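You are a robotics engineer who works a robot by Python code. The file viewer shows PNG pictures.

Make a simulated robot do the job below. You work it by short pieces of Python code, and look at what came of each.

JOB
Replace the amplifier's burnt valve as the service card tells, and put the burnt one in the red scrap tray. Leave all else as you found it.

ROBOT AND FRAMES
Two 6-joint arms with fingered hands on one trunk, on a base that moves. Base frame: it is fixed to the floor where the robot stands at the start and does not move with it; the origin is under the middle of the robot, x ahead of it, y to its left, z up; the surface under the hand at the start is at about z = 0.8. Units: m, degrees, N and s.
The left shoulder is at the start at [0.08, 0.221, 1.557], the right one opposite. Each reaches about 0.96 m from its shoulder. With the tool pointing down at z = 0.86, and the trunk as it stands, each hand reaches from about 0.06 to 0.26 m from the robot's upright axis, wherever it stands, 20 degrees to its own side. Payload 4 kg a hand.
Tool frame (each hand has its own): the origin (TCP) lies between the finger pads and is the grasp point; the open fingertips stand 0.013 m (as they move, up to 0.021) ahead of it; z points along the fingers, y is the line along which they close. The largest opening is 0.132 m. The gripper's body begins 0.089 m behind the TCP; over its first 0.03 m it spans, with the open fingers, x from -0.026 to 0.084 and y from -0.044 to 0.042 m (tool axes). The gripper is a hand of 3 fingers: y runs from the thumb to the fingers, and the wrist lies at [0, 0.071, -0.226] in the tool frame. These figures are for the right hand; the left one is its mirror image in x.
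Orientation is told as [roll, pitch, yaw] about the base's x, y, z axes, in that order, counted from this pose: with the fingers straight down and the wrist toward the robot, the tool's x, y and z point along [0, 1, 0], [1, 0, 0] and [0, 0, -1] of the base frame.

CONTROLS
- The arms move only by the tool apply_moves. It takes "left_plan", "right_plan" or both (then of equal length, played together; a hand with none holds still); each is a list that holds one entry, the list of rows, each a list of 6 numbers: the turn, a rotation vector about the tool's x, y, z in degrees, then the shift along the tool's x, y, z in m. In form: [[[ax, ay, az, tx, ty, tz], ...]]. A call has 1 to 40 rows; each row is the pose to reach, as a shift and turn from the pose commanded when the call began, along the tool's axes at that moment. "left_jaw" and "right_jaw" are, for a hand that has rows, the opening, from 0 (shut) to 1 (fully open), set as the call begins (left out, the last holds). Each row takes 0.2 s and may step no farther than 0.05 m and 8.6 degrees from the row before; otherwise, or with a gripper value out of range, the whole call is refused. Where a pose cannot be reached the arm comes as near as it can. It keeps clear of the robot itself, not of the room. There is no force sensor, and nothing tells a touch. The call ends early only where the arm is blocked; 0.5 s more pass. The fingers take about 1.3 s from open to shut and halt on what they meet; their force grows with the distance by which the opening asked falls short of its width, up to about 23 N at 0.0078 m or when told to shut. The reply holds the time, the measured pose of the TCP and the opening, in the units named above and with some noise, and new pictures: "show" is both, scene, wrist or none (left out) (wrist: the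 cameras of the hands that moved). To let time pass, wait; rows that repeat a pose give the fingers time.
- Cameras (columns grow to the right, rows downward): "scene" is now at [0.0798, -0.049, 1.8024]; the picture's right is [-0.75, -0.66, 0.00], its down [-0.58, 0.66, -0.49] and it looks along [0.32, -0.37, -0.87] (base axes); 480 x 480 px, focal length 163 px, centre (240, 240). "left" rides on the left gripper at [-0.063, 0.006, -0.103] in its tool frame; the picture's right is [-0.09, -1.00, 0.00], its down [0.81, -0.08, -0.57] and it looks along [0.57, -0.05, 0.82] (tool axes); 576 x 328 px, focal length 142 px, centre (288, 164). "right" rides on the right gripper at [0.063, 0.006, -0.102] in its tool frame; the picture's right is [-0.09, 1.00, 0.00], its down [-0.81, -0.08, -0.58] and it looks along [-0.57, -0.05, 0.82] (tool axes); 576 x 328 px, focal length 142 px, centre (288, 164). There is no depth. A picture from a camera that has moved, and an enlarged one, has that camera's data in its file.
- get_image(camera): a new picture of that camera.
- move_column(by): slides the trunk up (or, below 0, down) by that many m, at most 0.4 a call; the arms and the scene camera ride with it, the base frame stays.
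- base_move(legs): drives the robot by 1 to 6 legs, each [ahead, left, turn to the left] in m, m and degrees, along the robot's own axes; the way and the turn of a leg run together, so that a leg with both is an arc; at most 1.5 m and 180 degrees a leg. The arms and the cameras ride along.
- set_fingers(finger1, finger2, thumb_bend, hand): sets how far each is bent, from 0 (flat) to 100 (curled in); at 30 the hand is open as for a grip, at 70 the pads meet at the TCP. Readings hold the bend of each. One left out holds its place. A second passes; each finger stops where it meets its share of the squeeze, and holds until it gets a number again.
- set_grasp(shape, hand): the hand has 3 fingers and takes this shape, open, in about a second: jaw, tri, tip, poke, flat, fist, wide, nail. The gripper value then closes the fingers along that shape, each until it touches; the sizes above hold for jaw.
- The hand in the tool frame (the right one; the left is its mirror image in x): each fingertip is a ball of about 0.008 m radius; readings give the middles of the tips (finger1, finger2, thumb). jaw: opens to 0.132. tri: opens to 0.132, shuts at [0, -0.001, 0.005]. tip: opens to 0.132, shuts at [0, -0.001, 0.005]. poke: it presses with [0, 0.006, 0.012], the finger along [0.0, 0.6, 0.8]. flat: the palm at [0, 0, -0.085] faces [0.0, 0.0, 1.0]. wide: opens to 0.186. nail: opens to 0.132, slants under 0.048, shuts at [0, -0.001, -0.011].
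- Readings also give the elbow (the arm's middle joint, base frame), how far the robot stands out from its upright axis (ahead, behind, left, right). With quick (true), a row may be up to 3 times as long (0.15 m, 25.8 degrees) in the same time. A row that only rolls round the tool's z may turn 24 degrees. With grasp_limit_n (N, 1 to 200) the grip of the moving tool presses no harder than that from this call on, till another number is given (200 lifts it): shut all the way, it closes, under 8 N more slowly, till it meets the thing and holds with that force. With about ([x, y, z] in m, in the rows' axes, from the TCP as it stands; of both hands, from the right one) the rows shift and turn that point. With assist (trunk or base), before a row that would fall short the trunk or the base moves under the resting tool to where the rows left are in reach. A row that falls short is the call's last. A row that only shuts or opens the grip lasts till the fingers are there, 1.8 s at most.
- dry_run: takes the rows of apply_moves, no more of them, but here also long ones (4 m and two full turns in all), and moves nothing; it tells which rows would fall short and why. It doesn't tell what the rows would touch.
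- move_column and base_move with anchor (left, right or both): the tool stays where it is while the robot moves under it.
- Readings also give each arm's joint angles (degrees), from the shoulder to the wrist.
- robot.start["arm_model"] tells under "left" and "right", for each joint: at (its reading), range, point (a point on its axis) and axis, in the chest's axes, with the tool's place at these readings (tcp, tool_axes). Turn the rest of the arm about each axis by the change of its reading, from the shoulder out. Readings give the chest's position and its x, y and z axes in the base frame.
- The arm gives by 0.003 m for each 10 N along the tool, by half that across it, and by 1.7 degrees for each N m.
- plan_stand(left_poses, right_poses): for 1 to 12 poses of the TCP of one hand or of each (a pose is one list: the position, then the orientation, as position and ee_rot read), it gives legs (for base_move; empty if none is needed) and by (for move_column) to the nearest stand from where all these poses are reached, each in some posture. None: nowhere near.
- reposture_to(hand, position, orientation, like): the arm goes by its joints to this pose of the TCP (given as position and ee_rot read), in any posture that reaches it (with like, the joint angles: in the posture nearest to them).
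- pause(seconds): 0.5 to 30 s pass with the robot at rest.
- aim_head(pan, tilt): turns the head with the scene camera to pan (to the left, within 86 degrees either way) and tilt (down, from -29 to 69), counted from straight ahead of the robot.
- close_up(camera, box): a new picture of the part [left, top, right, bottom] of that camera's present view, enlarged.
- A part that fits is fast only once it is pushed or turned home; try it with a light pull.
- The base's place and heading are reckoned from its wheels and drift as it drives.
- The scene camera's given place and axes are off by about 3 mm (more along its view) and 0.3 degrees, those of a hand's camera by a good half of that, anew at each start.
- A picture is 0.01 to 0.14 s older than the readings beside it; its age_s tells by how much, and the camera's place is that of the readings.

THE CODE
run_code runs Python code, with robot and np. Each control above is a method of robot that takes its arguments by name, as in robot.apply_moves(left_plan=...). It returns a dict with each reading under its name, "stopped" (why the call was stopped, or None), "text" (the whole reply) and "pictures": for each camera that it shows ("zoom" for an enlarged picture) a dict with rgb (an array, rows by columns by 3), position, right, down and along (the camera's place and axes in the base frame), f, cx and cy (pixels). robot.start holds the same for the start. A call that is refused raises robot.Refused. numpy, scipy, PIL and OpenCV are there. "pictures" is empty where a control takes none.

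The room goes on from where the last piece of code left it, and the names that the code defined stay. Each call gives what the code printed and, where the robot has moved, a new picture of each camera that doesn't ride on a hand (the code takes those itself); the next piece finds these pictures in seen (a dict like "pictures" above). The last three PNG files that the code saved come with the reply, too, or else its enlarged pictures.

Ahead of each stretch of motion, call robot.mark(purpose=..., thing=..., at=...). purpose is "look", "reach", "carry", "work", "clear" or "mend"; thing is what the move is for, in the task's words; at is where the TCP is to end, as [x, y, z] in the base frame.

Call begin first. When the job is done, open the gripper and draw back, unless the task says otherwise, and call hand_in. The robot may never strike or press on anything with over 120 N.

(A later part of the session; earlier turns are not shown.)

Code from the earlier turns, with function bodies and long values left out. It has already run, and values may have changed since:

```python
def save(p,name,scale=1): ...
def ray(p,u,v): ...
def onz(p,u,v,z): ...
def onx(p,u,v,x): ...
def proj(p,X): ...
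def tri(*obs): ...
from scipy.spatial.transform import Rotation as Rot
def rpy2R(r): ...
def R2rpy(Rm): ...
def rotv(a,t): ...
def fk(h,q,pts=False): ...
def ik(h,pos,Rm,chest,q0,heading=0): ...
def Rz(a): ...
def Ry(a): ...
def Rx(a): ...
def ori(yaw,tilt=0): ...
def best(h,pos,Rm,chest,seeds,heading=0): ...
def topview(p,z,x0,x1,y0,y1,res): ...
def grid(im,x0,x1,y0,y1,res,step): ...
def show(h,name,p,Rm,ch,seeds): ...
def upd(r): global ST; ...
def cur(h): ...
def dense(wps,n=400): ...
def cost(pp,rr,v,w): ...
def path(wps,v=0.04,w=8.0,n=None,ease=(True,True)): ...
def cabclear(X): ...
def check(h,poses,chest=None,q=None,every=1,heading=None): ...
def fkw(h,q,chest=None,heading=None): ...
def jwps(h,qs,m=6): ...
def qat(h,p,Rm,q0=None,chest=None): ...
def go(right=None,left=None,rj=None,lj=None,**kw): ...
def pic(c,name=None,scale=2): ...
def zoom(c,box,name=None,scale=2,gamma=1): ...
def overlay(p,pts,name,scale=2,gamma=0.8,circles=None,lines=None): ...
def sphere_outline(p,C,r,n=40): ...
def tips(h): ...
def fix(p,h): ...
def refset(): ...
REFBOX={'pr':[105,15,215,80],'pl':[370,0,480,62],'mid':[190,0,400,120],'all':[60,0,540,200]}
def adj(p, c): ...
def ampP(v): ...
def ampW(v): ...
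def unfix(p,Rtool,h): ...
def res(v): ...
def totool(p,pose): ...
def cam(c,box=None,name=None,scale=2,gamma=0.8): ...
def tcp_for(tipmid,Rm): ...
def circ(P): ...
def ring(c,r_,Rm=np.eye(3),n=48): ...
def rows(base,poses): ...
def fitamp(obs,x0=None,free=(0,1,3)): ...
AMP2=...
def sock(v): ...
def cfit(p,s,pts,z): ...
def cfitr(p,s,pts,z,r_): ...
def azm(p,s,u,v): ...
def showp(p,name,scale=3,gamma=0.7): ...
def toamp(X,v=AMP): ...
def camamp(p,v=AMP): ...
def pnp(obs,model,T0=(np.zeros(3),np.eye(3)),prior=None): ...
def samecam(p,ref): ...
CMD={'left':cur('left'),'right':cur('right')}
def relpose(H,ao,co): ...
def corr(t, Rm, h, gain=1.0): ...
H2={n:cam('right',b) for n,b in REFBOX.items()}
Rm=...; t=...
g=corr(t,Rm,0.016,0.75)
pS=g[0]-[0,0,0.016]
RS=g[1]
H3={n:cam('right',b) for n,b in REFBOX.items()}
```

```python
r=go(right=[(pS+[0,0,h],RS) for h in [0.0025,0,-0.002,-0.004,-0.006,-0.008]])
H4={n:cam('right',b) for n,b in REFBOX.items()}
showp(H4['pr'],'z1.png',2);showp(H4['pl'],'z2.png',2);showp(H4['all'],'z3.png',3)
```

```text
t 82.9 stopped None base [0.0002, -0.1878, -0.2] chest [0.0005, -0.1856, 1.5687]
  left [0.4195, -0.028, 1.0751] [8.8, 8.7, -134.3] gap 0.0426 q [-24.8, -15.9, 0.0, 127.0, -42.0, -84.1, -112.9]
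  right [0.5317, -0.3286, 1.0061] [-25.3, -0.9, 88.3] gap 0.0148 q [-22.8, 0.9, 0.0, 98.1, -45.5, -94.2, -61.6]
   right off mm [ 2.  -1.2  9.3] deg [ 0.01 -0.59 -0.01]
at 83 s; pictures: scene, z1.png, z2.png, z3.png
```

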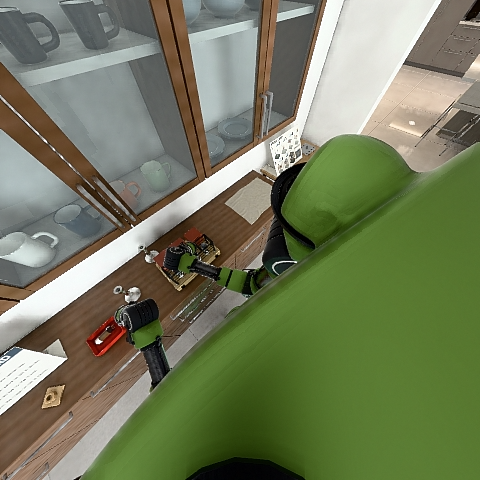

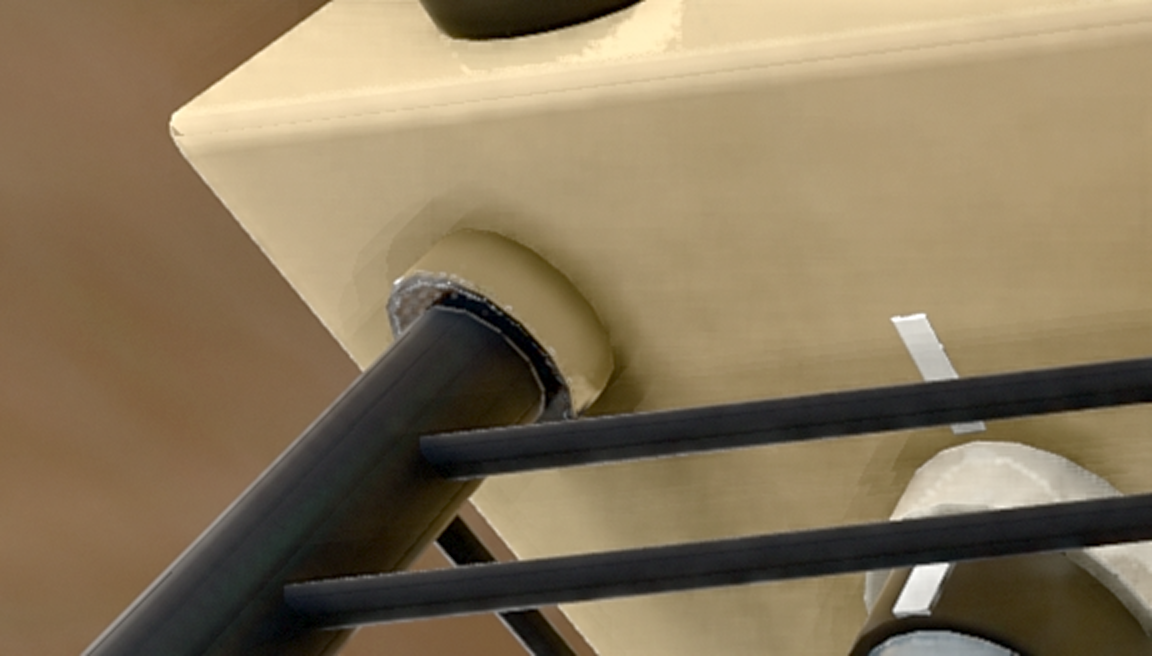

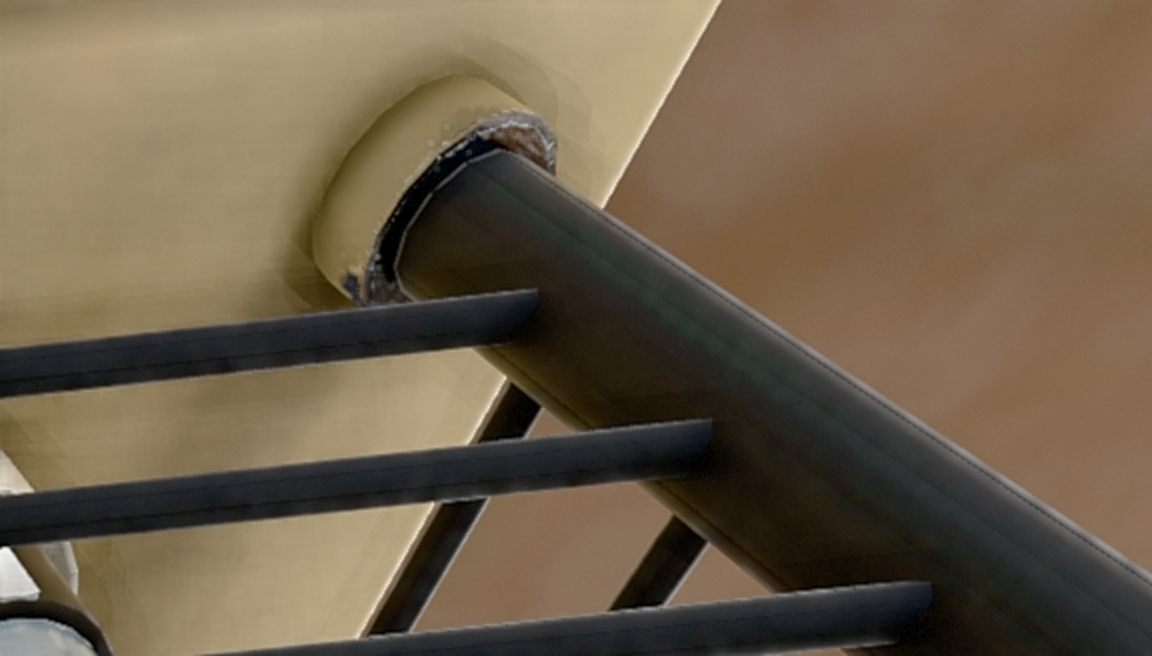

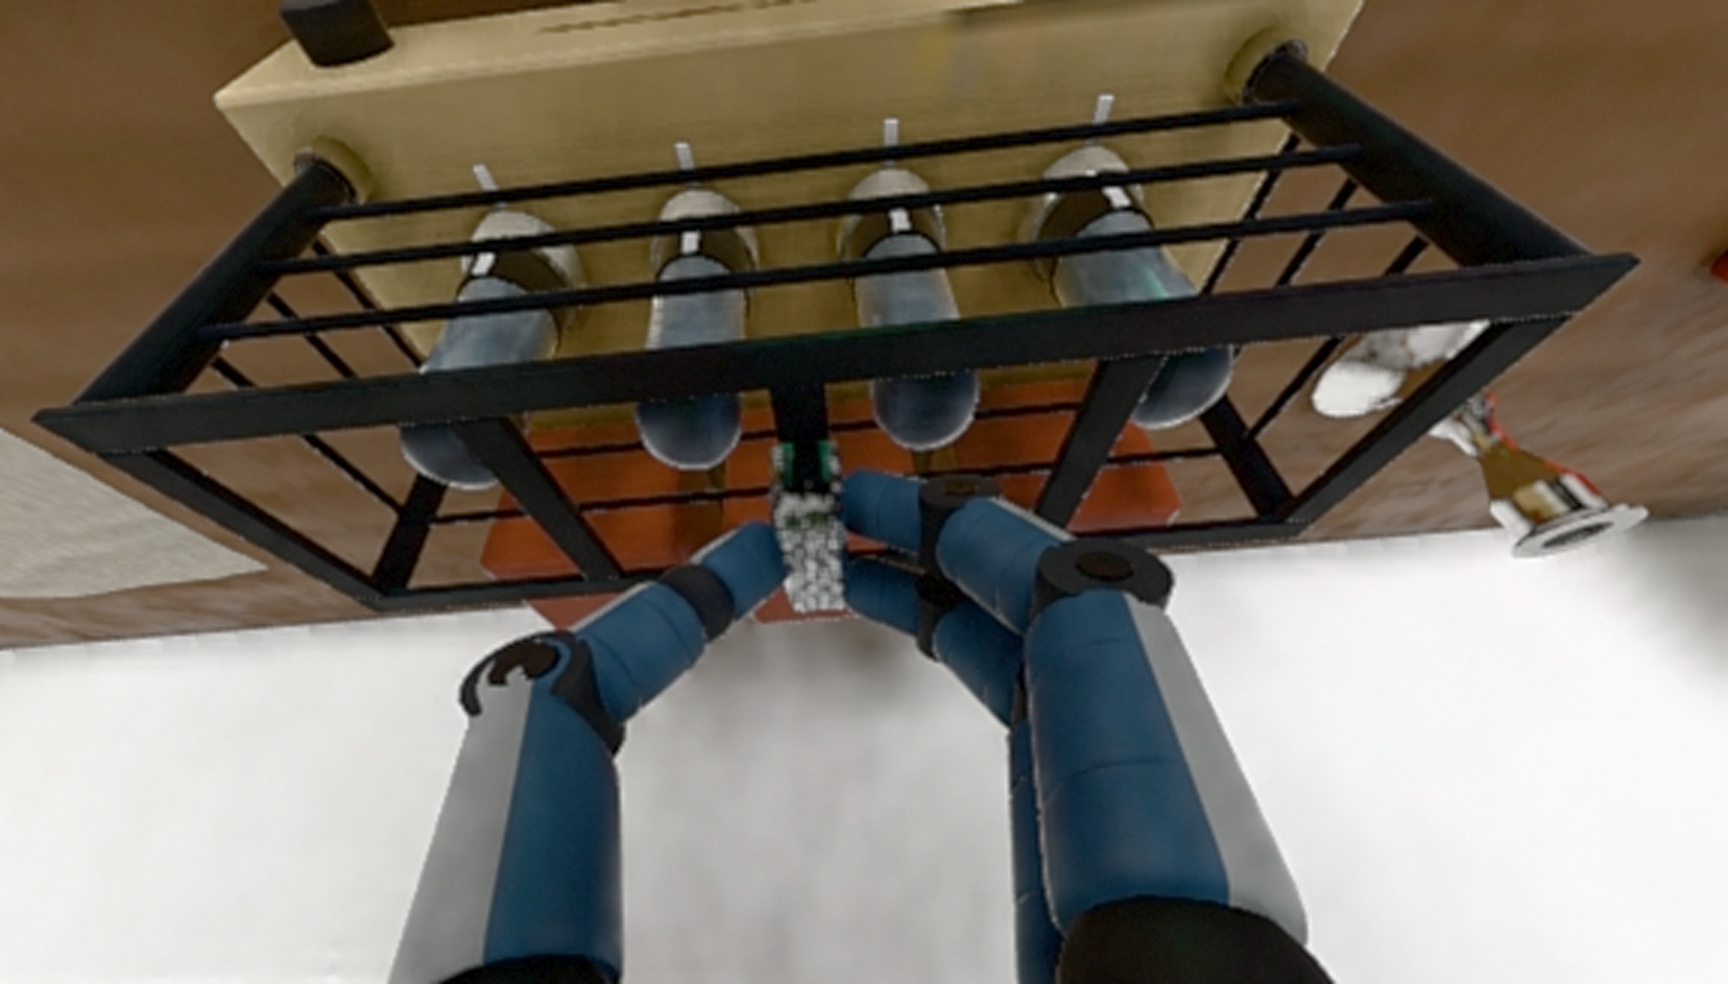

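```python
t,Rm,HB=relpose(H4,{'pr':{'c':(168,126),'m4':(908,317)},'all':{'m1':(1106,96),'m2':(891,120),'m3':(683,143),'m4a':(478,166)}},
 {'pr':{'vR':(438,306),'t1R':(420,439),'t2R':(285,585)},'pl':{'vL':(500,149),'t1L':(537,289),'t2L':(711,419),'t3L':(930,581)},'all':{'FR':(32,418),'FL':(1641,261),'RR':(379,611),'RL':(1302,534)}})
robot.mark(purpose='work',thing='cage',at=(pS+[0,0,0.0035]).tolist())
r=go(right=[(pS+[0,0,h],RS) for h in [-0.004,0,0.002,0.0035]])
H5={n:cam('right',b) for n,b in REFBOX.items()}
showp(H5['pr'],'z1.png',2);showp(H5['pl'],'z2.png',2)
z1=cam('left',[245,150,295,190],'z3.png',2)
```

```text
pnp res mm max 0.31 rms 0.14
amp [0.2319 0.4214 0.2489] [-0.0171  0.0016  0.1032]
  pnp res mm max 0.56 rms 0.19
cage in amp frame [-0.3717 -0.0486  0.402 ] [0.1553 0.1229 0.1693]
  pin FR [ 0.06 -0.16  0.09]
  pin FL [-0.8  -0.16  0.87]
  pin RR [ 0.06  0.06 -0.07]
  pin RL [-0.8   0.05  0.72]
t 84.0 stopped None base [0.0003, -0.1877, -0.2] chest [0.0033, -0.1857, 1.5679]
  left [0.4193, -0.0284, 1.0753] [8.8, 8.6, -134.3] gap 0.0426 q [-24.9, -16.0, 0.0, 127.2, -42.1, -84.3, -112.9]
  right [0.5304, -0.3279, 1.0073] [-24.7, -0.9, 88.4] gap 0.015 q [-22.8, 0.8, 0.0, 98.8, -45.2, -94.9, -62.4]
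   right off mm [ 0.7 -0.5 -1. ] deg [0.03 0.01 0.1 ]
at 84 s; pictures: scene, z1.png, z2.png, z3.png
```

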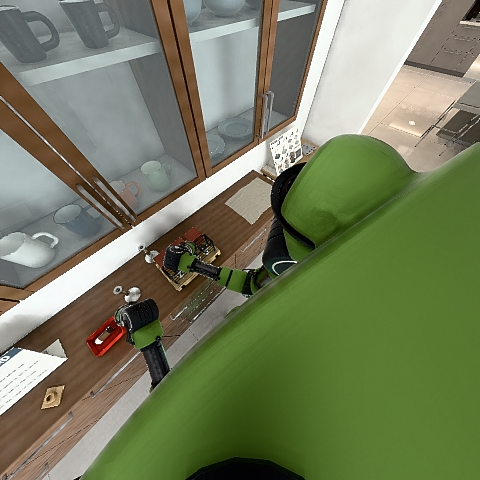

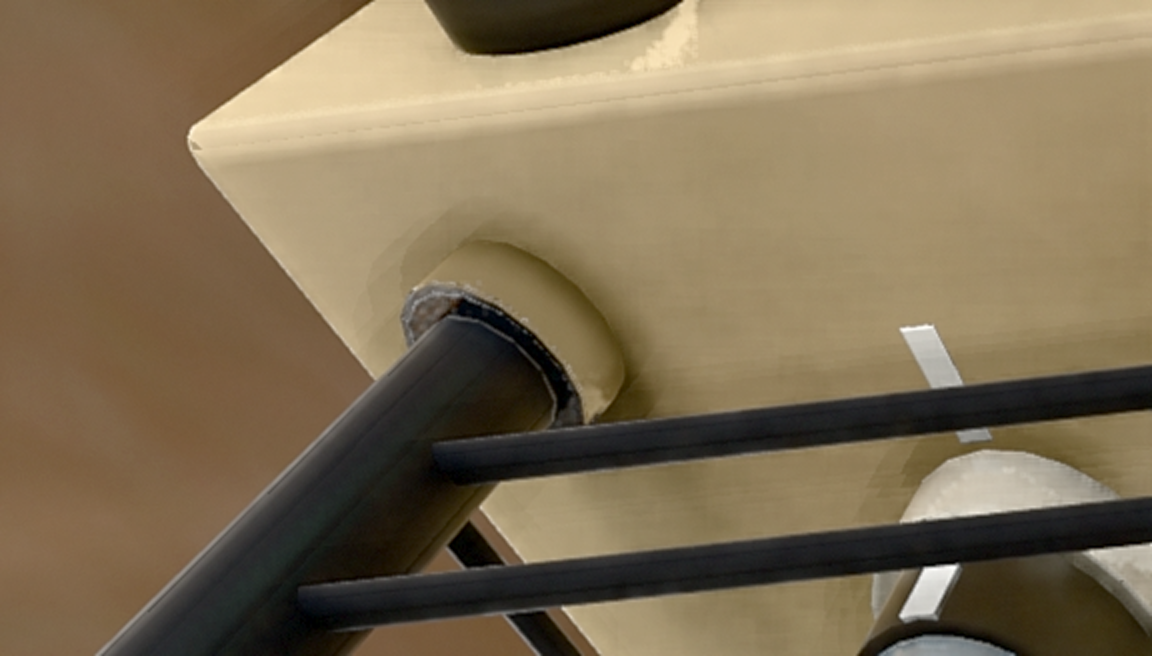

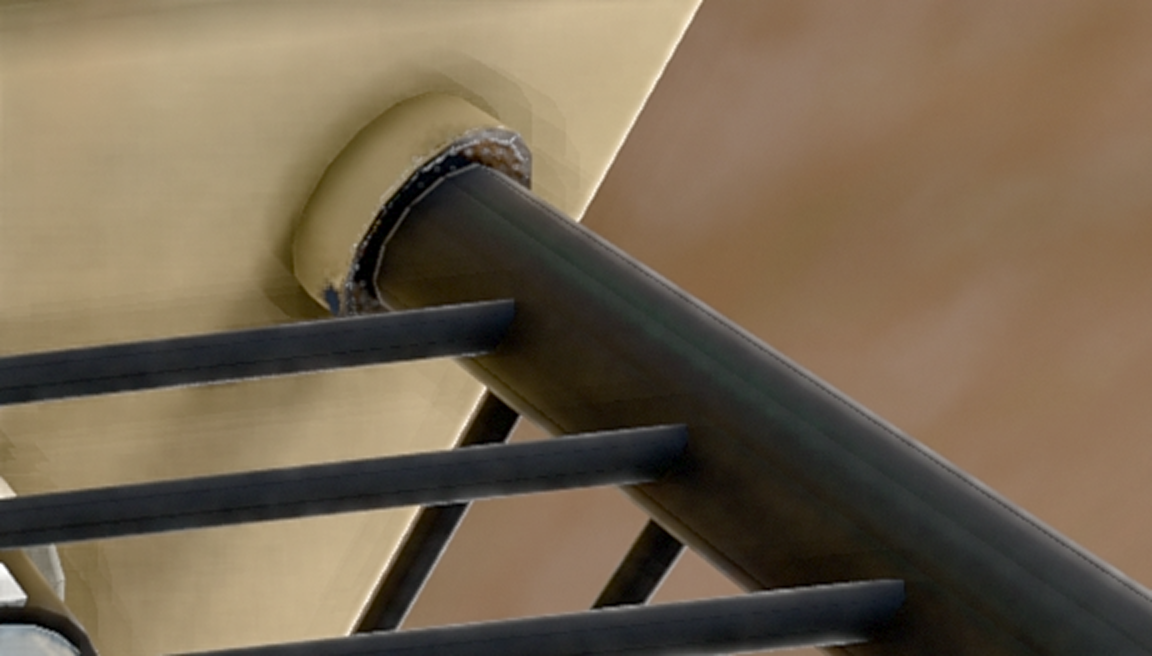

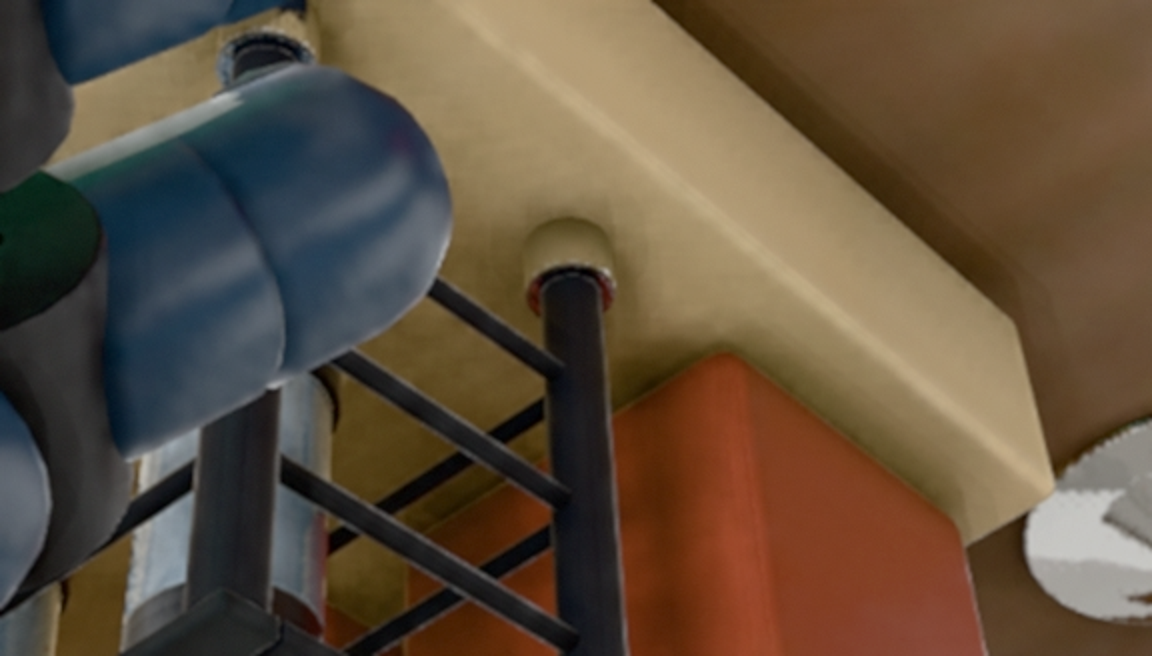

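```python
showp(H3['all'],'z1.png',3);showp(H5['all'],'z2.png',3)
print('H3 cmd +5.0');relpose(H3,{'pr':{'c':(209,113),'m4':(930,303)}},{'pr':{'vR':(455,313),'t1R':(437,440),'t2R':(303,584)},'pl':{'vL':(483,165),'t1L':(522,298),'t2L':(695,424),'t3L':(912,580)}}) if False else None
```

```text
H3 cmd +5.0
at 84 s; pictures: z1.png, z2.png
```

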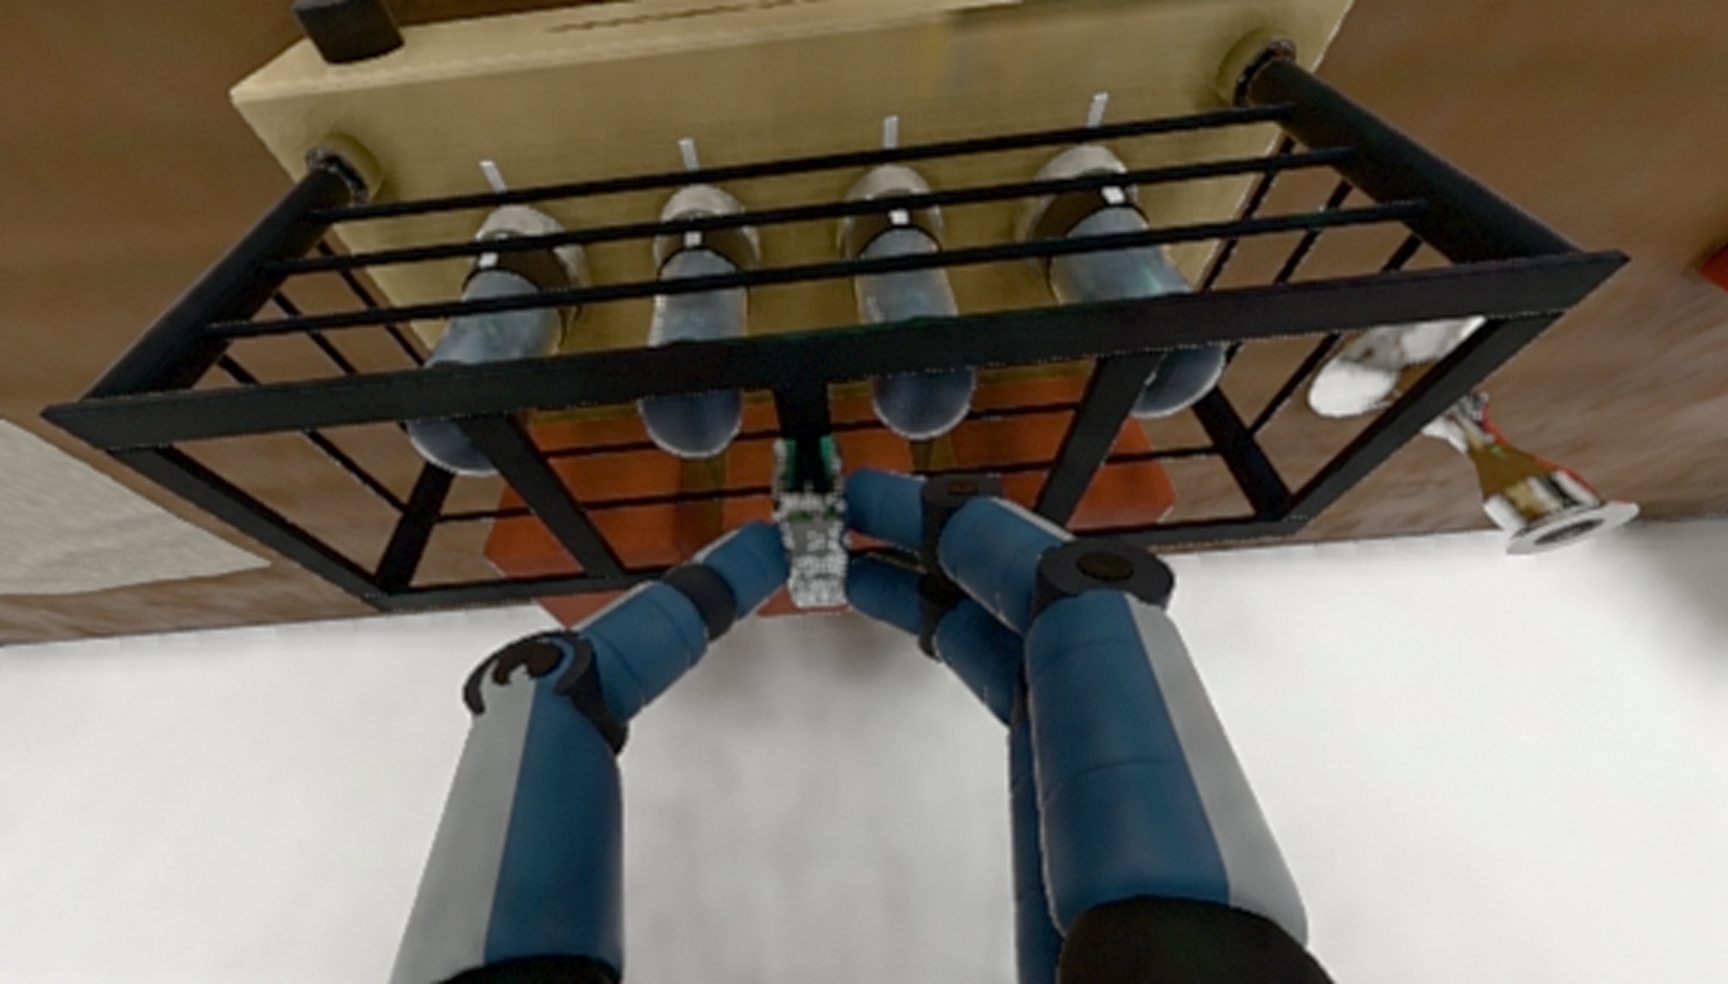

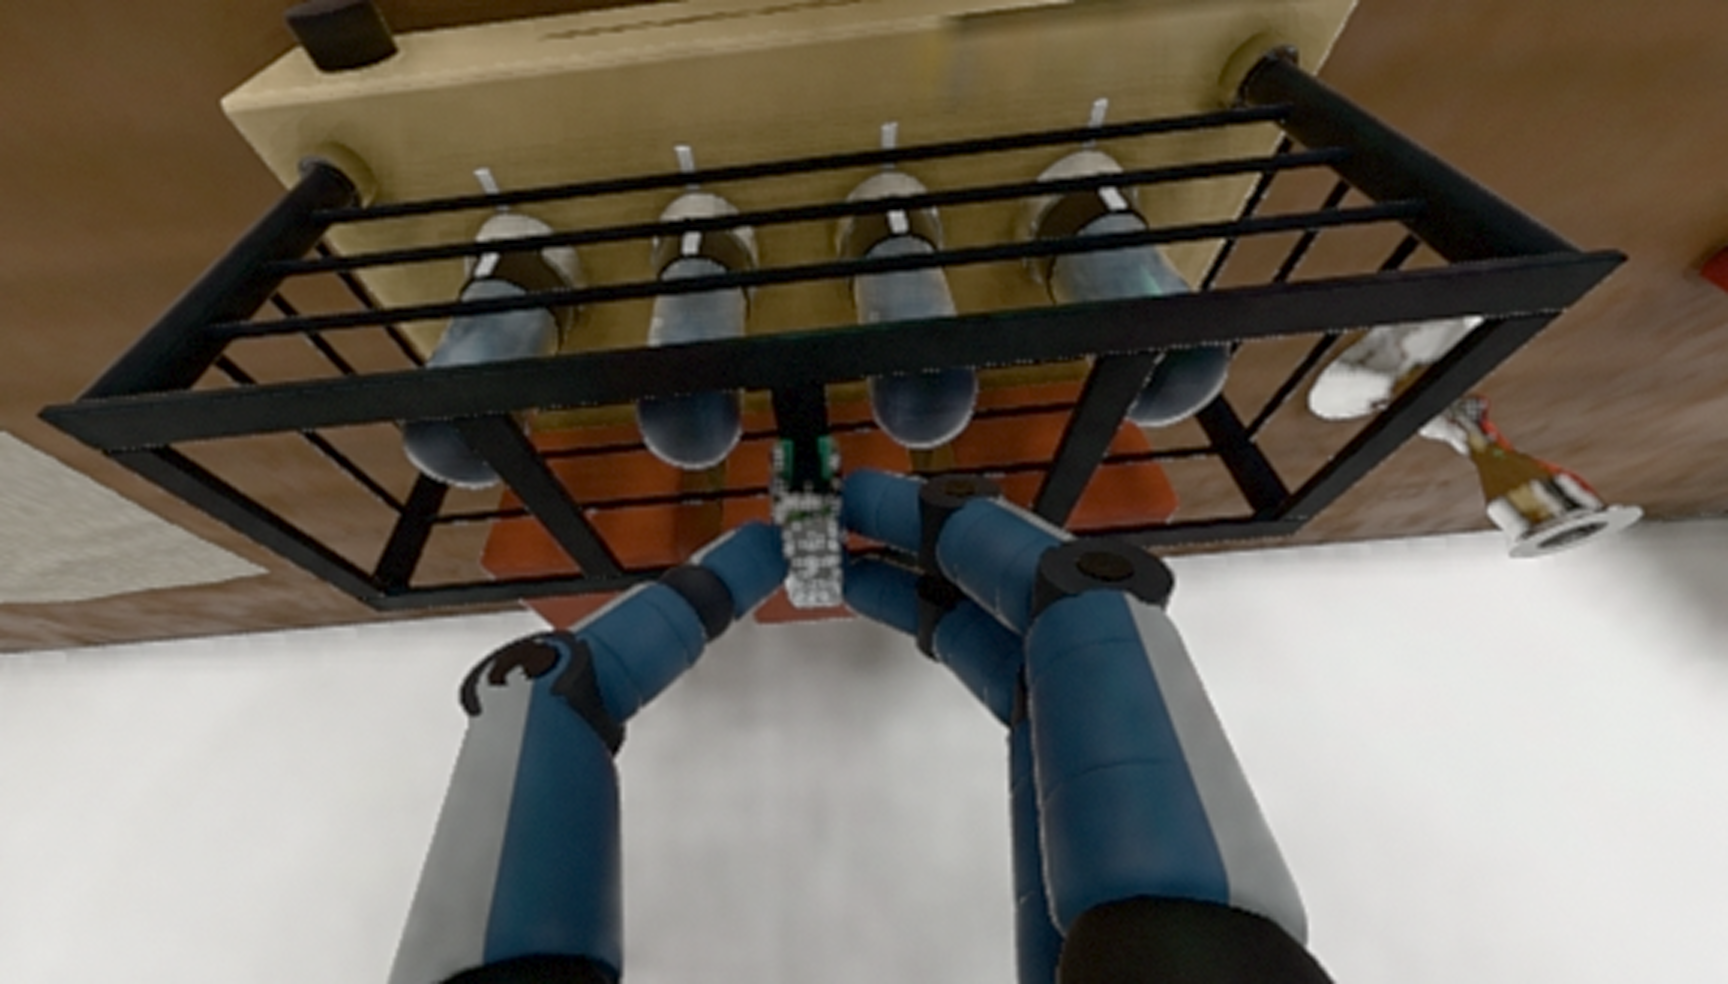

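```python
print('H3 cmd +5.0');_=relpose(H3,{'pr':{'c':(209,113),'m4':(930,303)},'all':{'m1':(1101,94),'m2':(891,117),'m3':(686,139),'m4a':(486,162)}},{'pr':{'vR':(455,313),'t1R':(437,440),'t2R':(303,584)},'pl':{'vL':(483,165),'t1L':(522,298),'t2L':(695,424),'t3L':(912,580)},'all':{'FR':(40,413),'FL':(1631,258),'RR':(383,609),'RL':(1300,533)}})
print('H5 cmd +3.5');_=relpose(H5,{'pr':{'c':(186,139),'m4':(917,326)},'all':{'m1':(1102,99),'m2':(890,124),'m3':(684,147),'m4a':(481,169)}},{'pr':{'vR':(453,315),'t1R':(432,443),'t2R':(299,587)},'pl':{'vL':(478,164),'t1L':(514,298),'t2L':(687,423),'t3L':(903,579)},'all':{'FR':(38,414),'FL':(1628,257),'RR':(379,609),'RL':(1298,532)}})
```

```text
H3 cmd +5.0
  pnp res mm max 0.45 rms 0.17
amp [-1.0752  0.979  -1.5478] [-0.0237  0.0022  0.1011]
  pnp res mm max 0.90 rms 0.30
cage in amp frame [ 0.1181 -0.1653  3.98  ] [-0.1335  0.2479  0.1259]
  pin FR [ 0.44 -0.24  4.47]
  pin FL [-0.2  -0.24  3.8 ]
  pin RR [ 0.44 -0.08  4.16]
  pin RL [-0.2  -0.08  3.49]
H5 cmd +3.5
  pnp res mm max 0.41 rms 0.17
amp [-0.7957  1.2238  0.2384] [-0.0175  0.0019  0.0922]
  pnp res mm max 0.74 rms 0.22
cage in amp frame [-0.2516 -0.3485  0.0934] [0.2964 0.1788 0.1576]
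  pin FR [ 0.15 -0.45 -0.54]
  pin FL [-0.65 -0.46  0.96]
  pin RR [ 0.15 -0.25 -0.77]
  pin RL [-0.65 -0.26  0.73]
at 84 s; pictures: none, as the robot has not moved
```

```python
p0=pS+[0,0,0.001];gR=(np.array([0.41,-0.44,1.08]),ori(82,25))
robot.mark(purpose='clear',thing='cage',at=gR[0].tolist())
r=go(right=[(p0,RS)])
r=go(right=[(p0,RS)],rj=0.35)
pr=path([CMD['right'],(p0+[-0.012,0,0.04],RS),([0.46,-0.37,1.075],ori(86,25)),gR])
d=robot.dry_run(right_plan=[rows(CMD['right'],pr)]);print(d['text'].split('\n')[0])
if 'every row' in d['text']:
    r=go(right=pr,left=[CMD['left']]*len(pr),rj=1.0,lj=1.0)
    Sg=cam('scene',[150,215,235,300],'z1.png')
    Sh=cam('scene',[0,235,190,425],'z2.png')
    Rg=cam('right',None,'z3.png')
```

```text
t 84.5 stopped None base [0.0002, -0.1877, -0.2] chest [0.0022, -0.1859, 1.5695]
  left [0.4188, -0.0286, 1.0755] [8.8, 8.6, -134.3] gap 0.0426 q [-24.9, -16.0, 0.0, 127.2, -42.1, -84.3, -112.9]
  right [0.5305, -0.3278, 1.0073] [-24.6, -1.0, 88.3] gap 0.015 q [-22.8, 0.9, 0.0, 98.7, -45.2, -94.8, -62.3]
   right off mm [ 0.8 -0.4  1.5] deg [0.13 0.1  0.  ]
t 85.9 stopped None base [0.0003, -0.1877, -0.2] chest [0.0012, -0.1861, 1.5683]
  left [0.4186, -0.0277, 1.0744] [8.8, 8.6, -134.3] gap 0.0426 q [-24.9, -16.0, 0.0, 127.1, -42.1, -84.2, -112.9]
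  right [0.5302, -0.3271, 1.0073] [-24.9, -1.0, 88.3] gap 0.0452 q [-22.8, 0.9, 0.0, 98.6, -45.2, -94.8, -62.2]
   right off mm [0.5 0.3 1.5] deg [ 0.12 -0.2  -0.  ]
every row is in reach
t 88.6 stopped None base [0.0002, -0.1877, -0.2] chest [0.0003, -0.1856, 1.5686]
  left [0.4189, -0.0302, 1.0743] [8.8, 8.6, -134.3] gap 0.1316 q [-24.9, -15.8, 0.0, 126.9, -42.1, -84.2, -112.8]
  right [0.4103, -0.4396, 1.0807] [-24.9, -3.2, 82.6] gap 0.1318 q [-9.0, -19.0, 0.0, 130.1, -42.4, -97.6, -74.9]
   right off mm [0.3 0.4 0.7] deg [-0.19 -0.09 -0.15]
   left off mm [-0.9 -1.9 -0.4] deg [-0.14 -0.    0.18]
at 89 s; pictures: scene, z1.png, z2.png, z3.png
```

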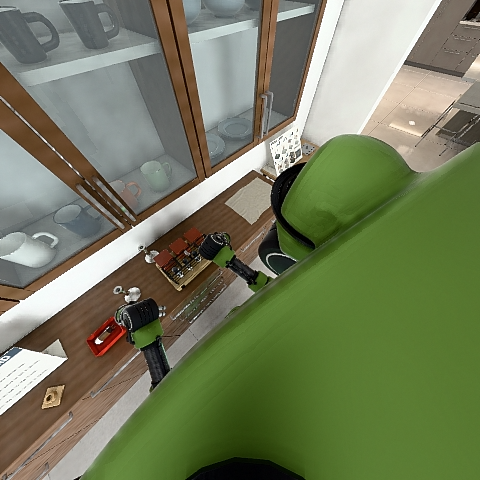

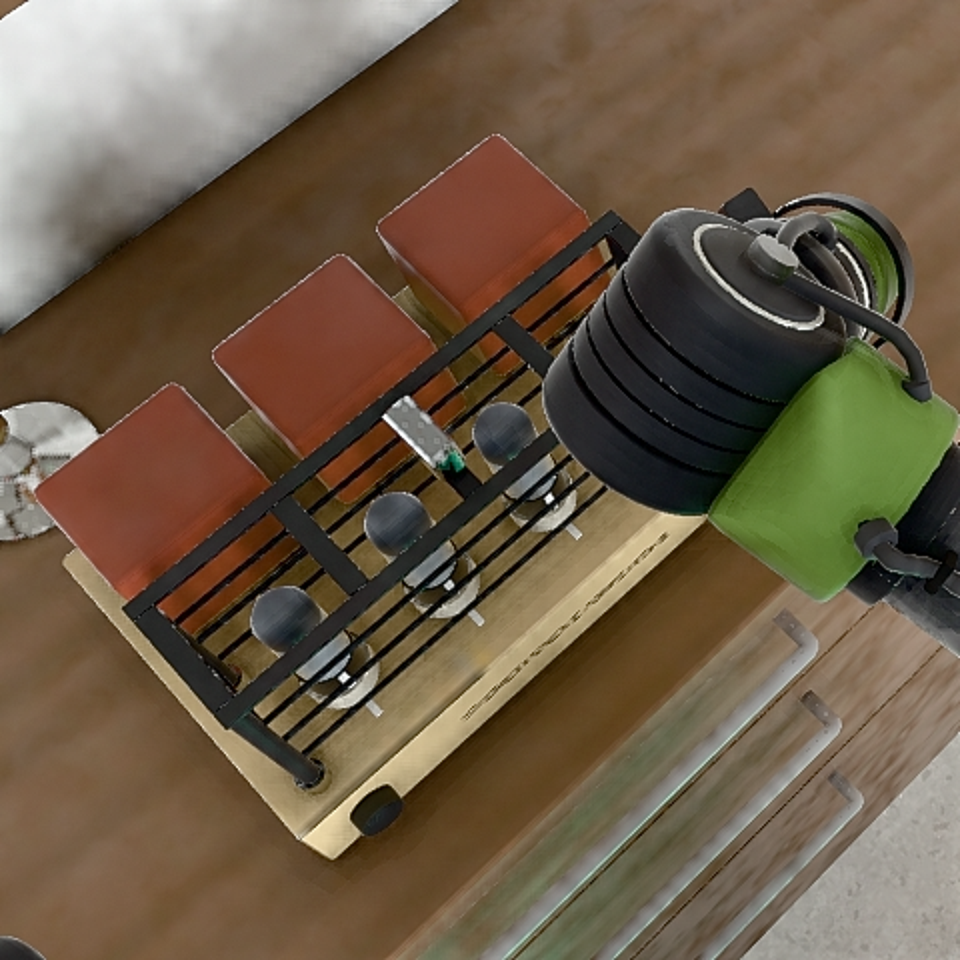

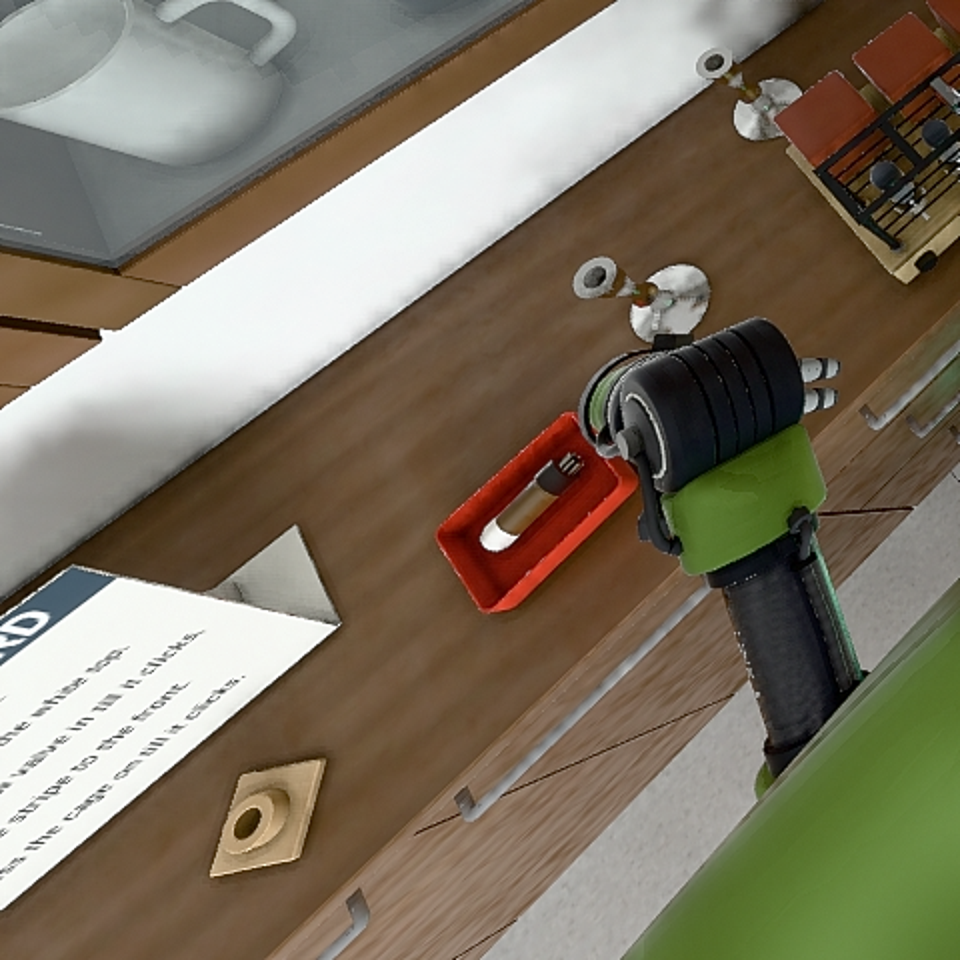

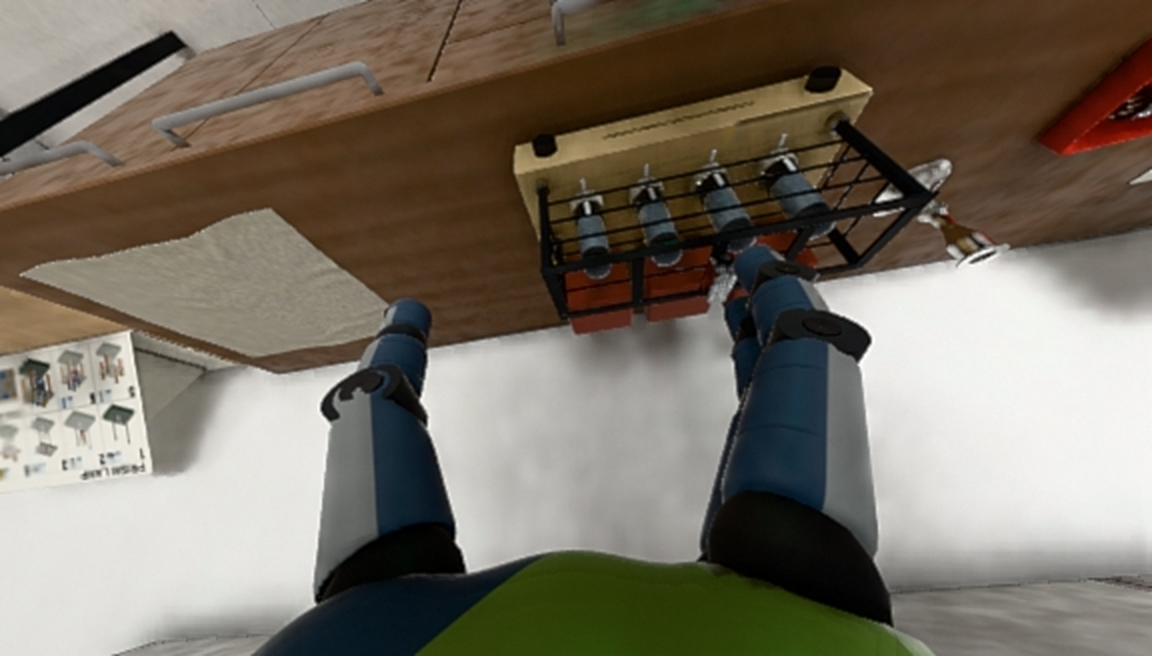

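Request:
hand_in()

```text
Handed in.
```

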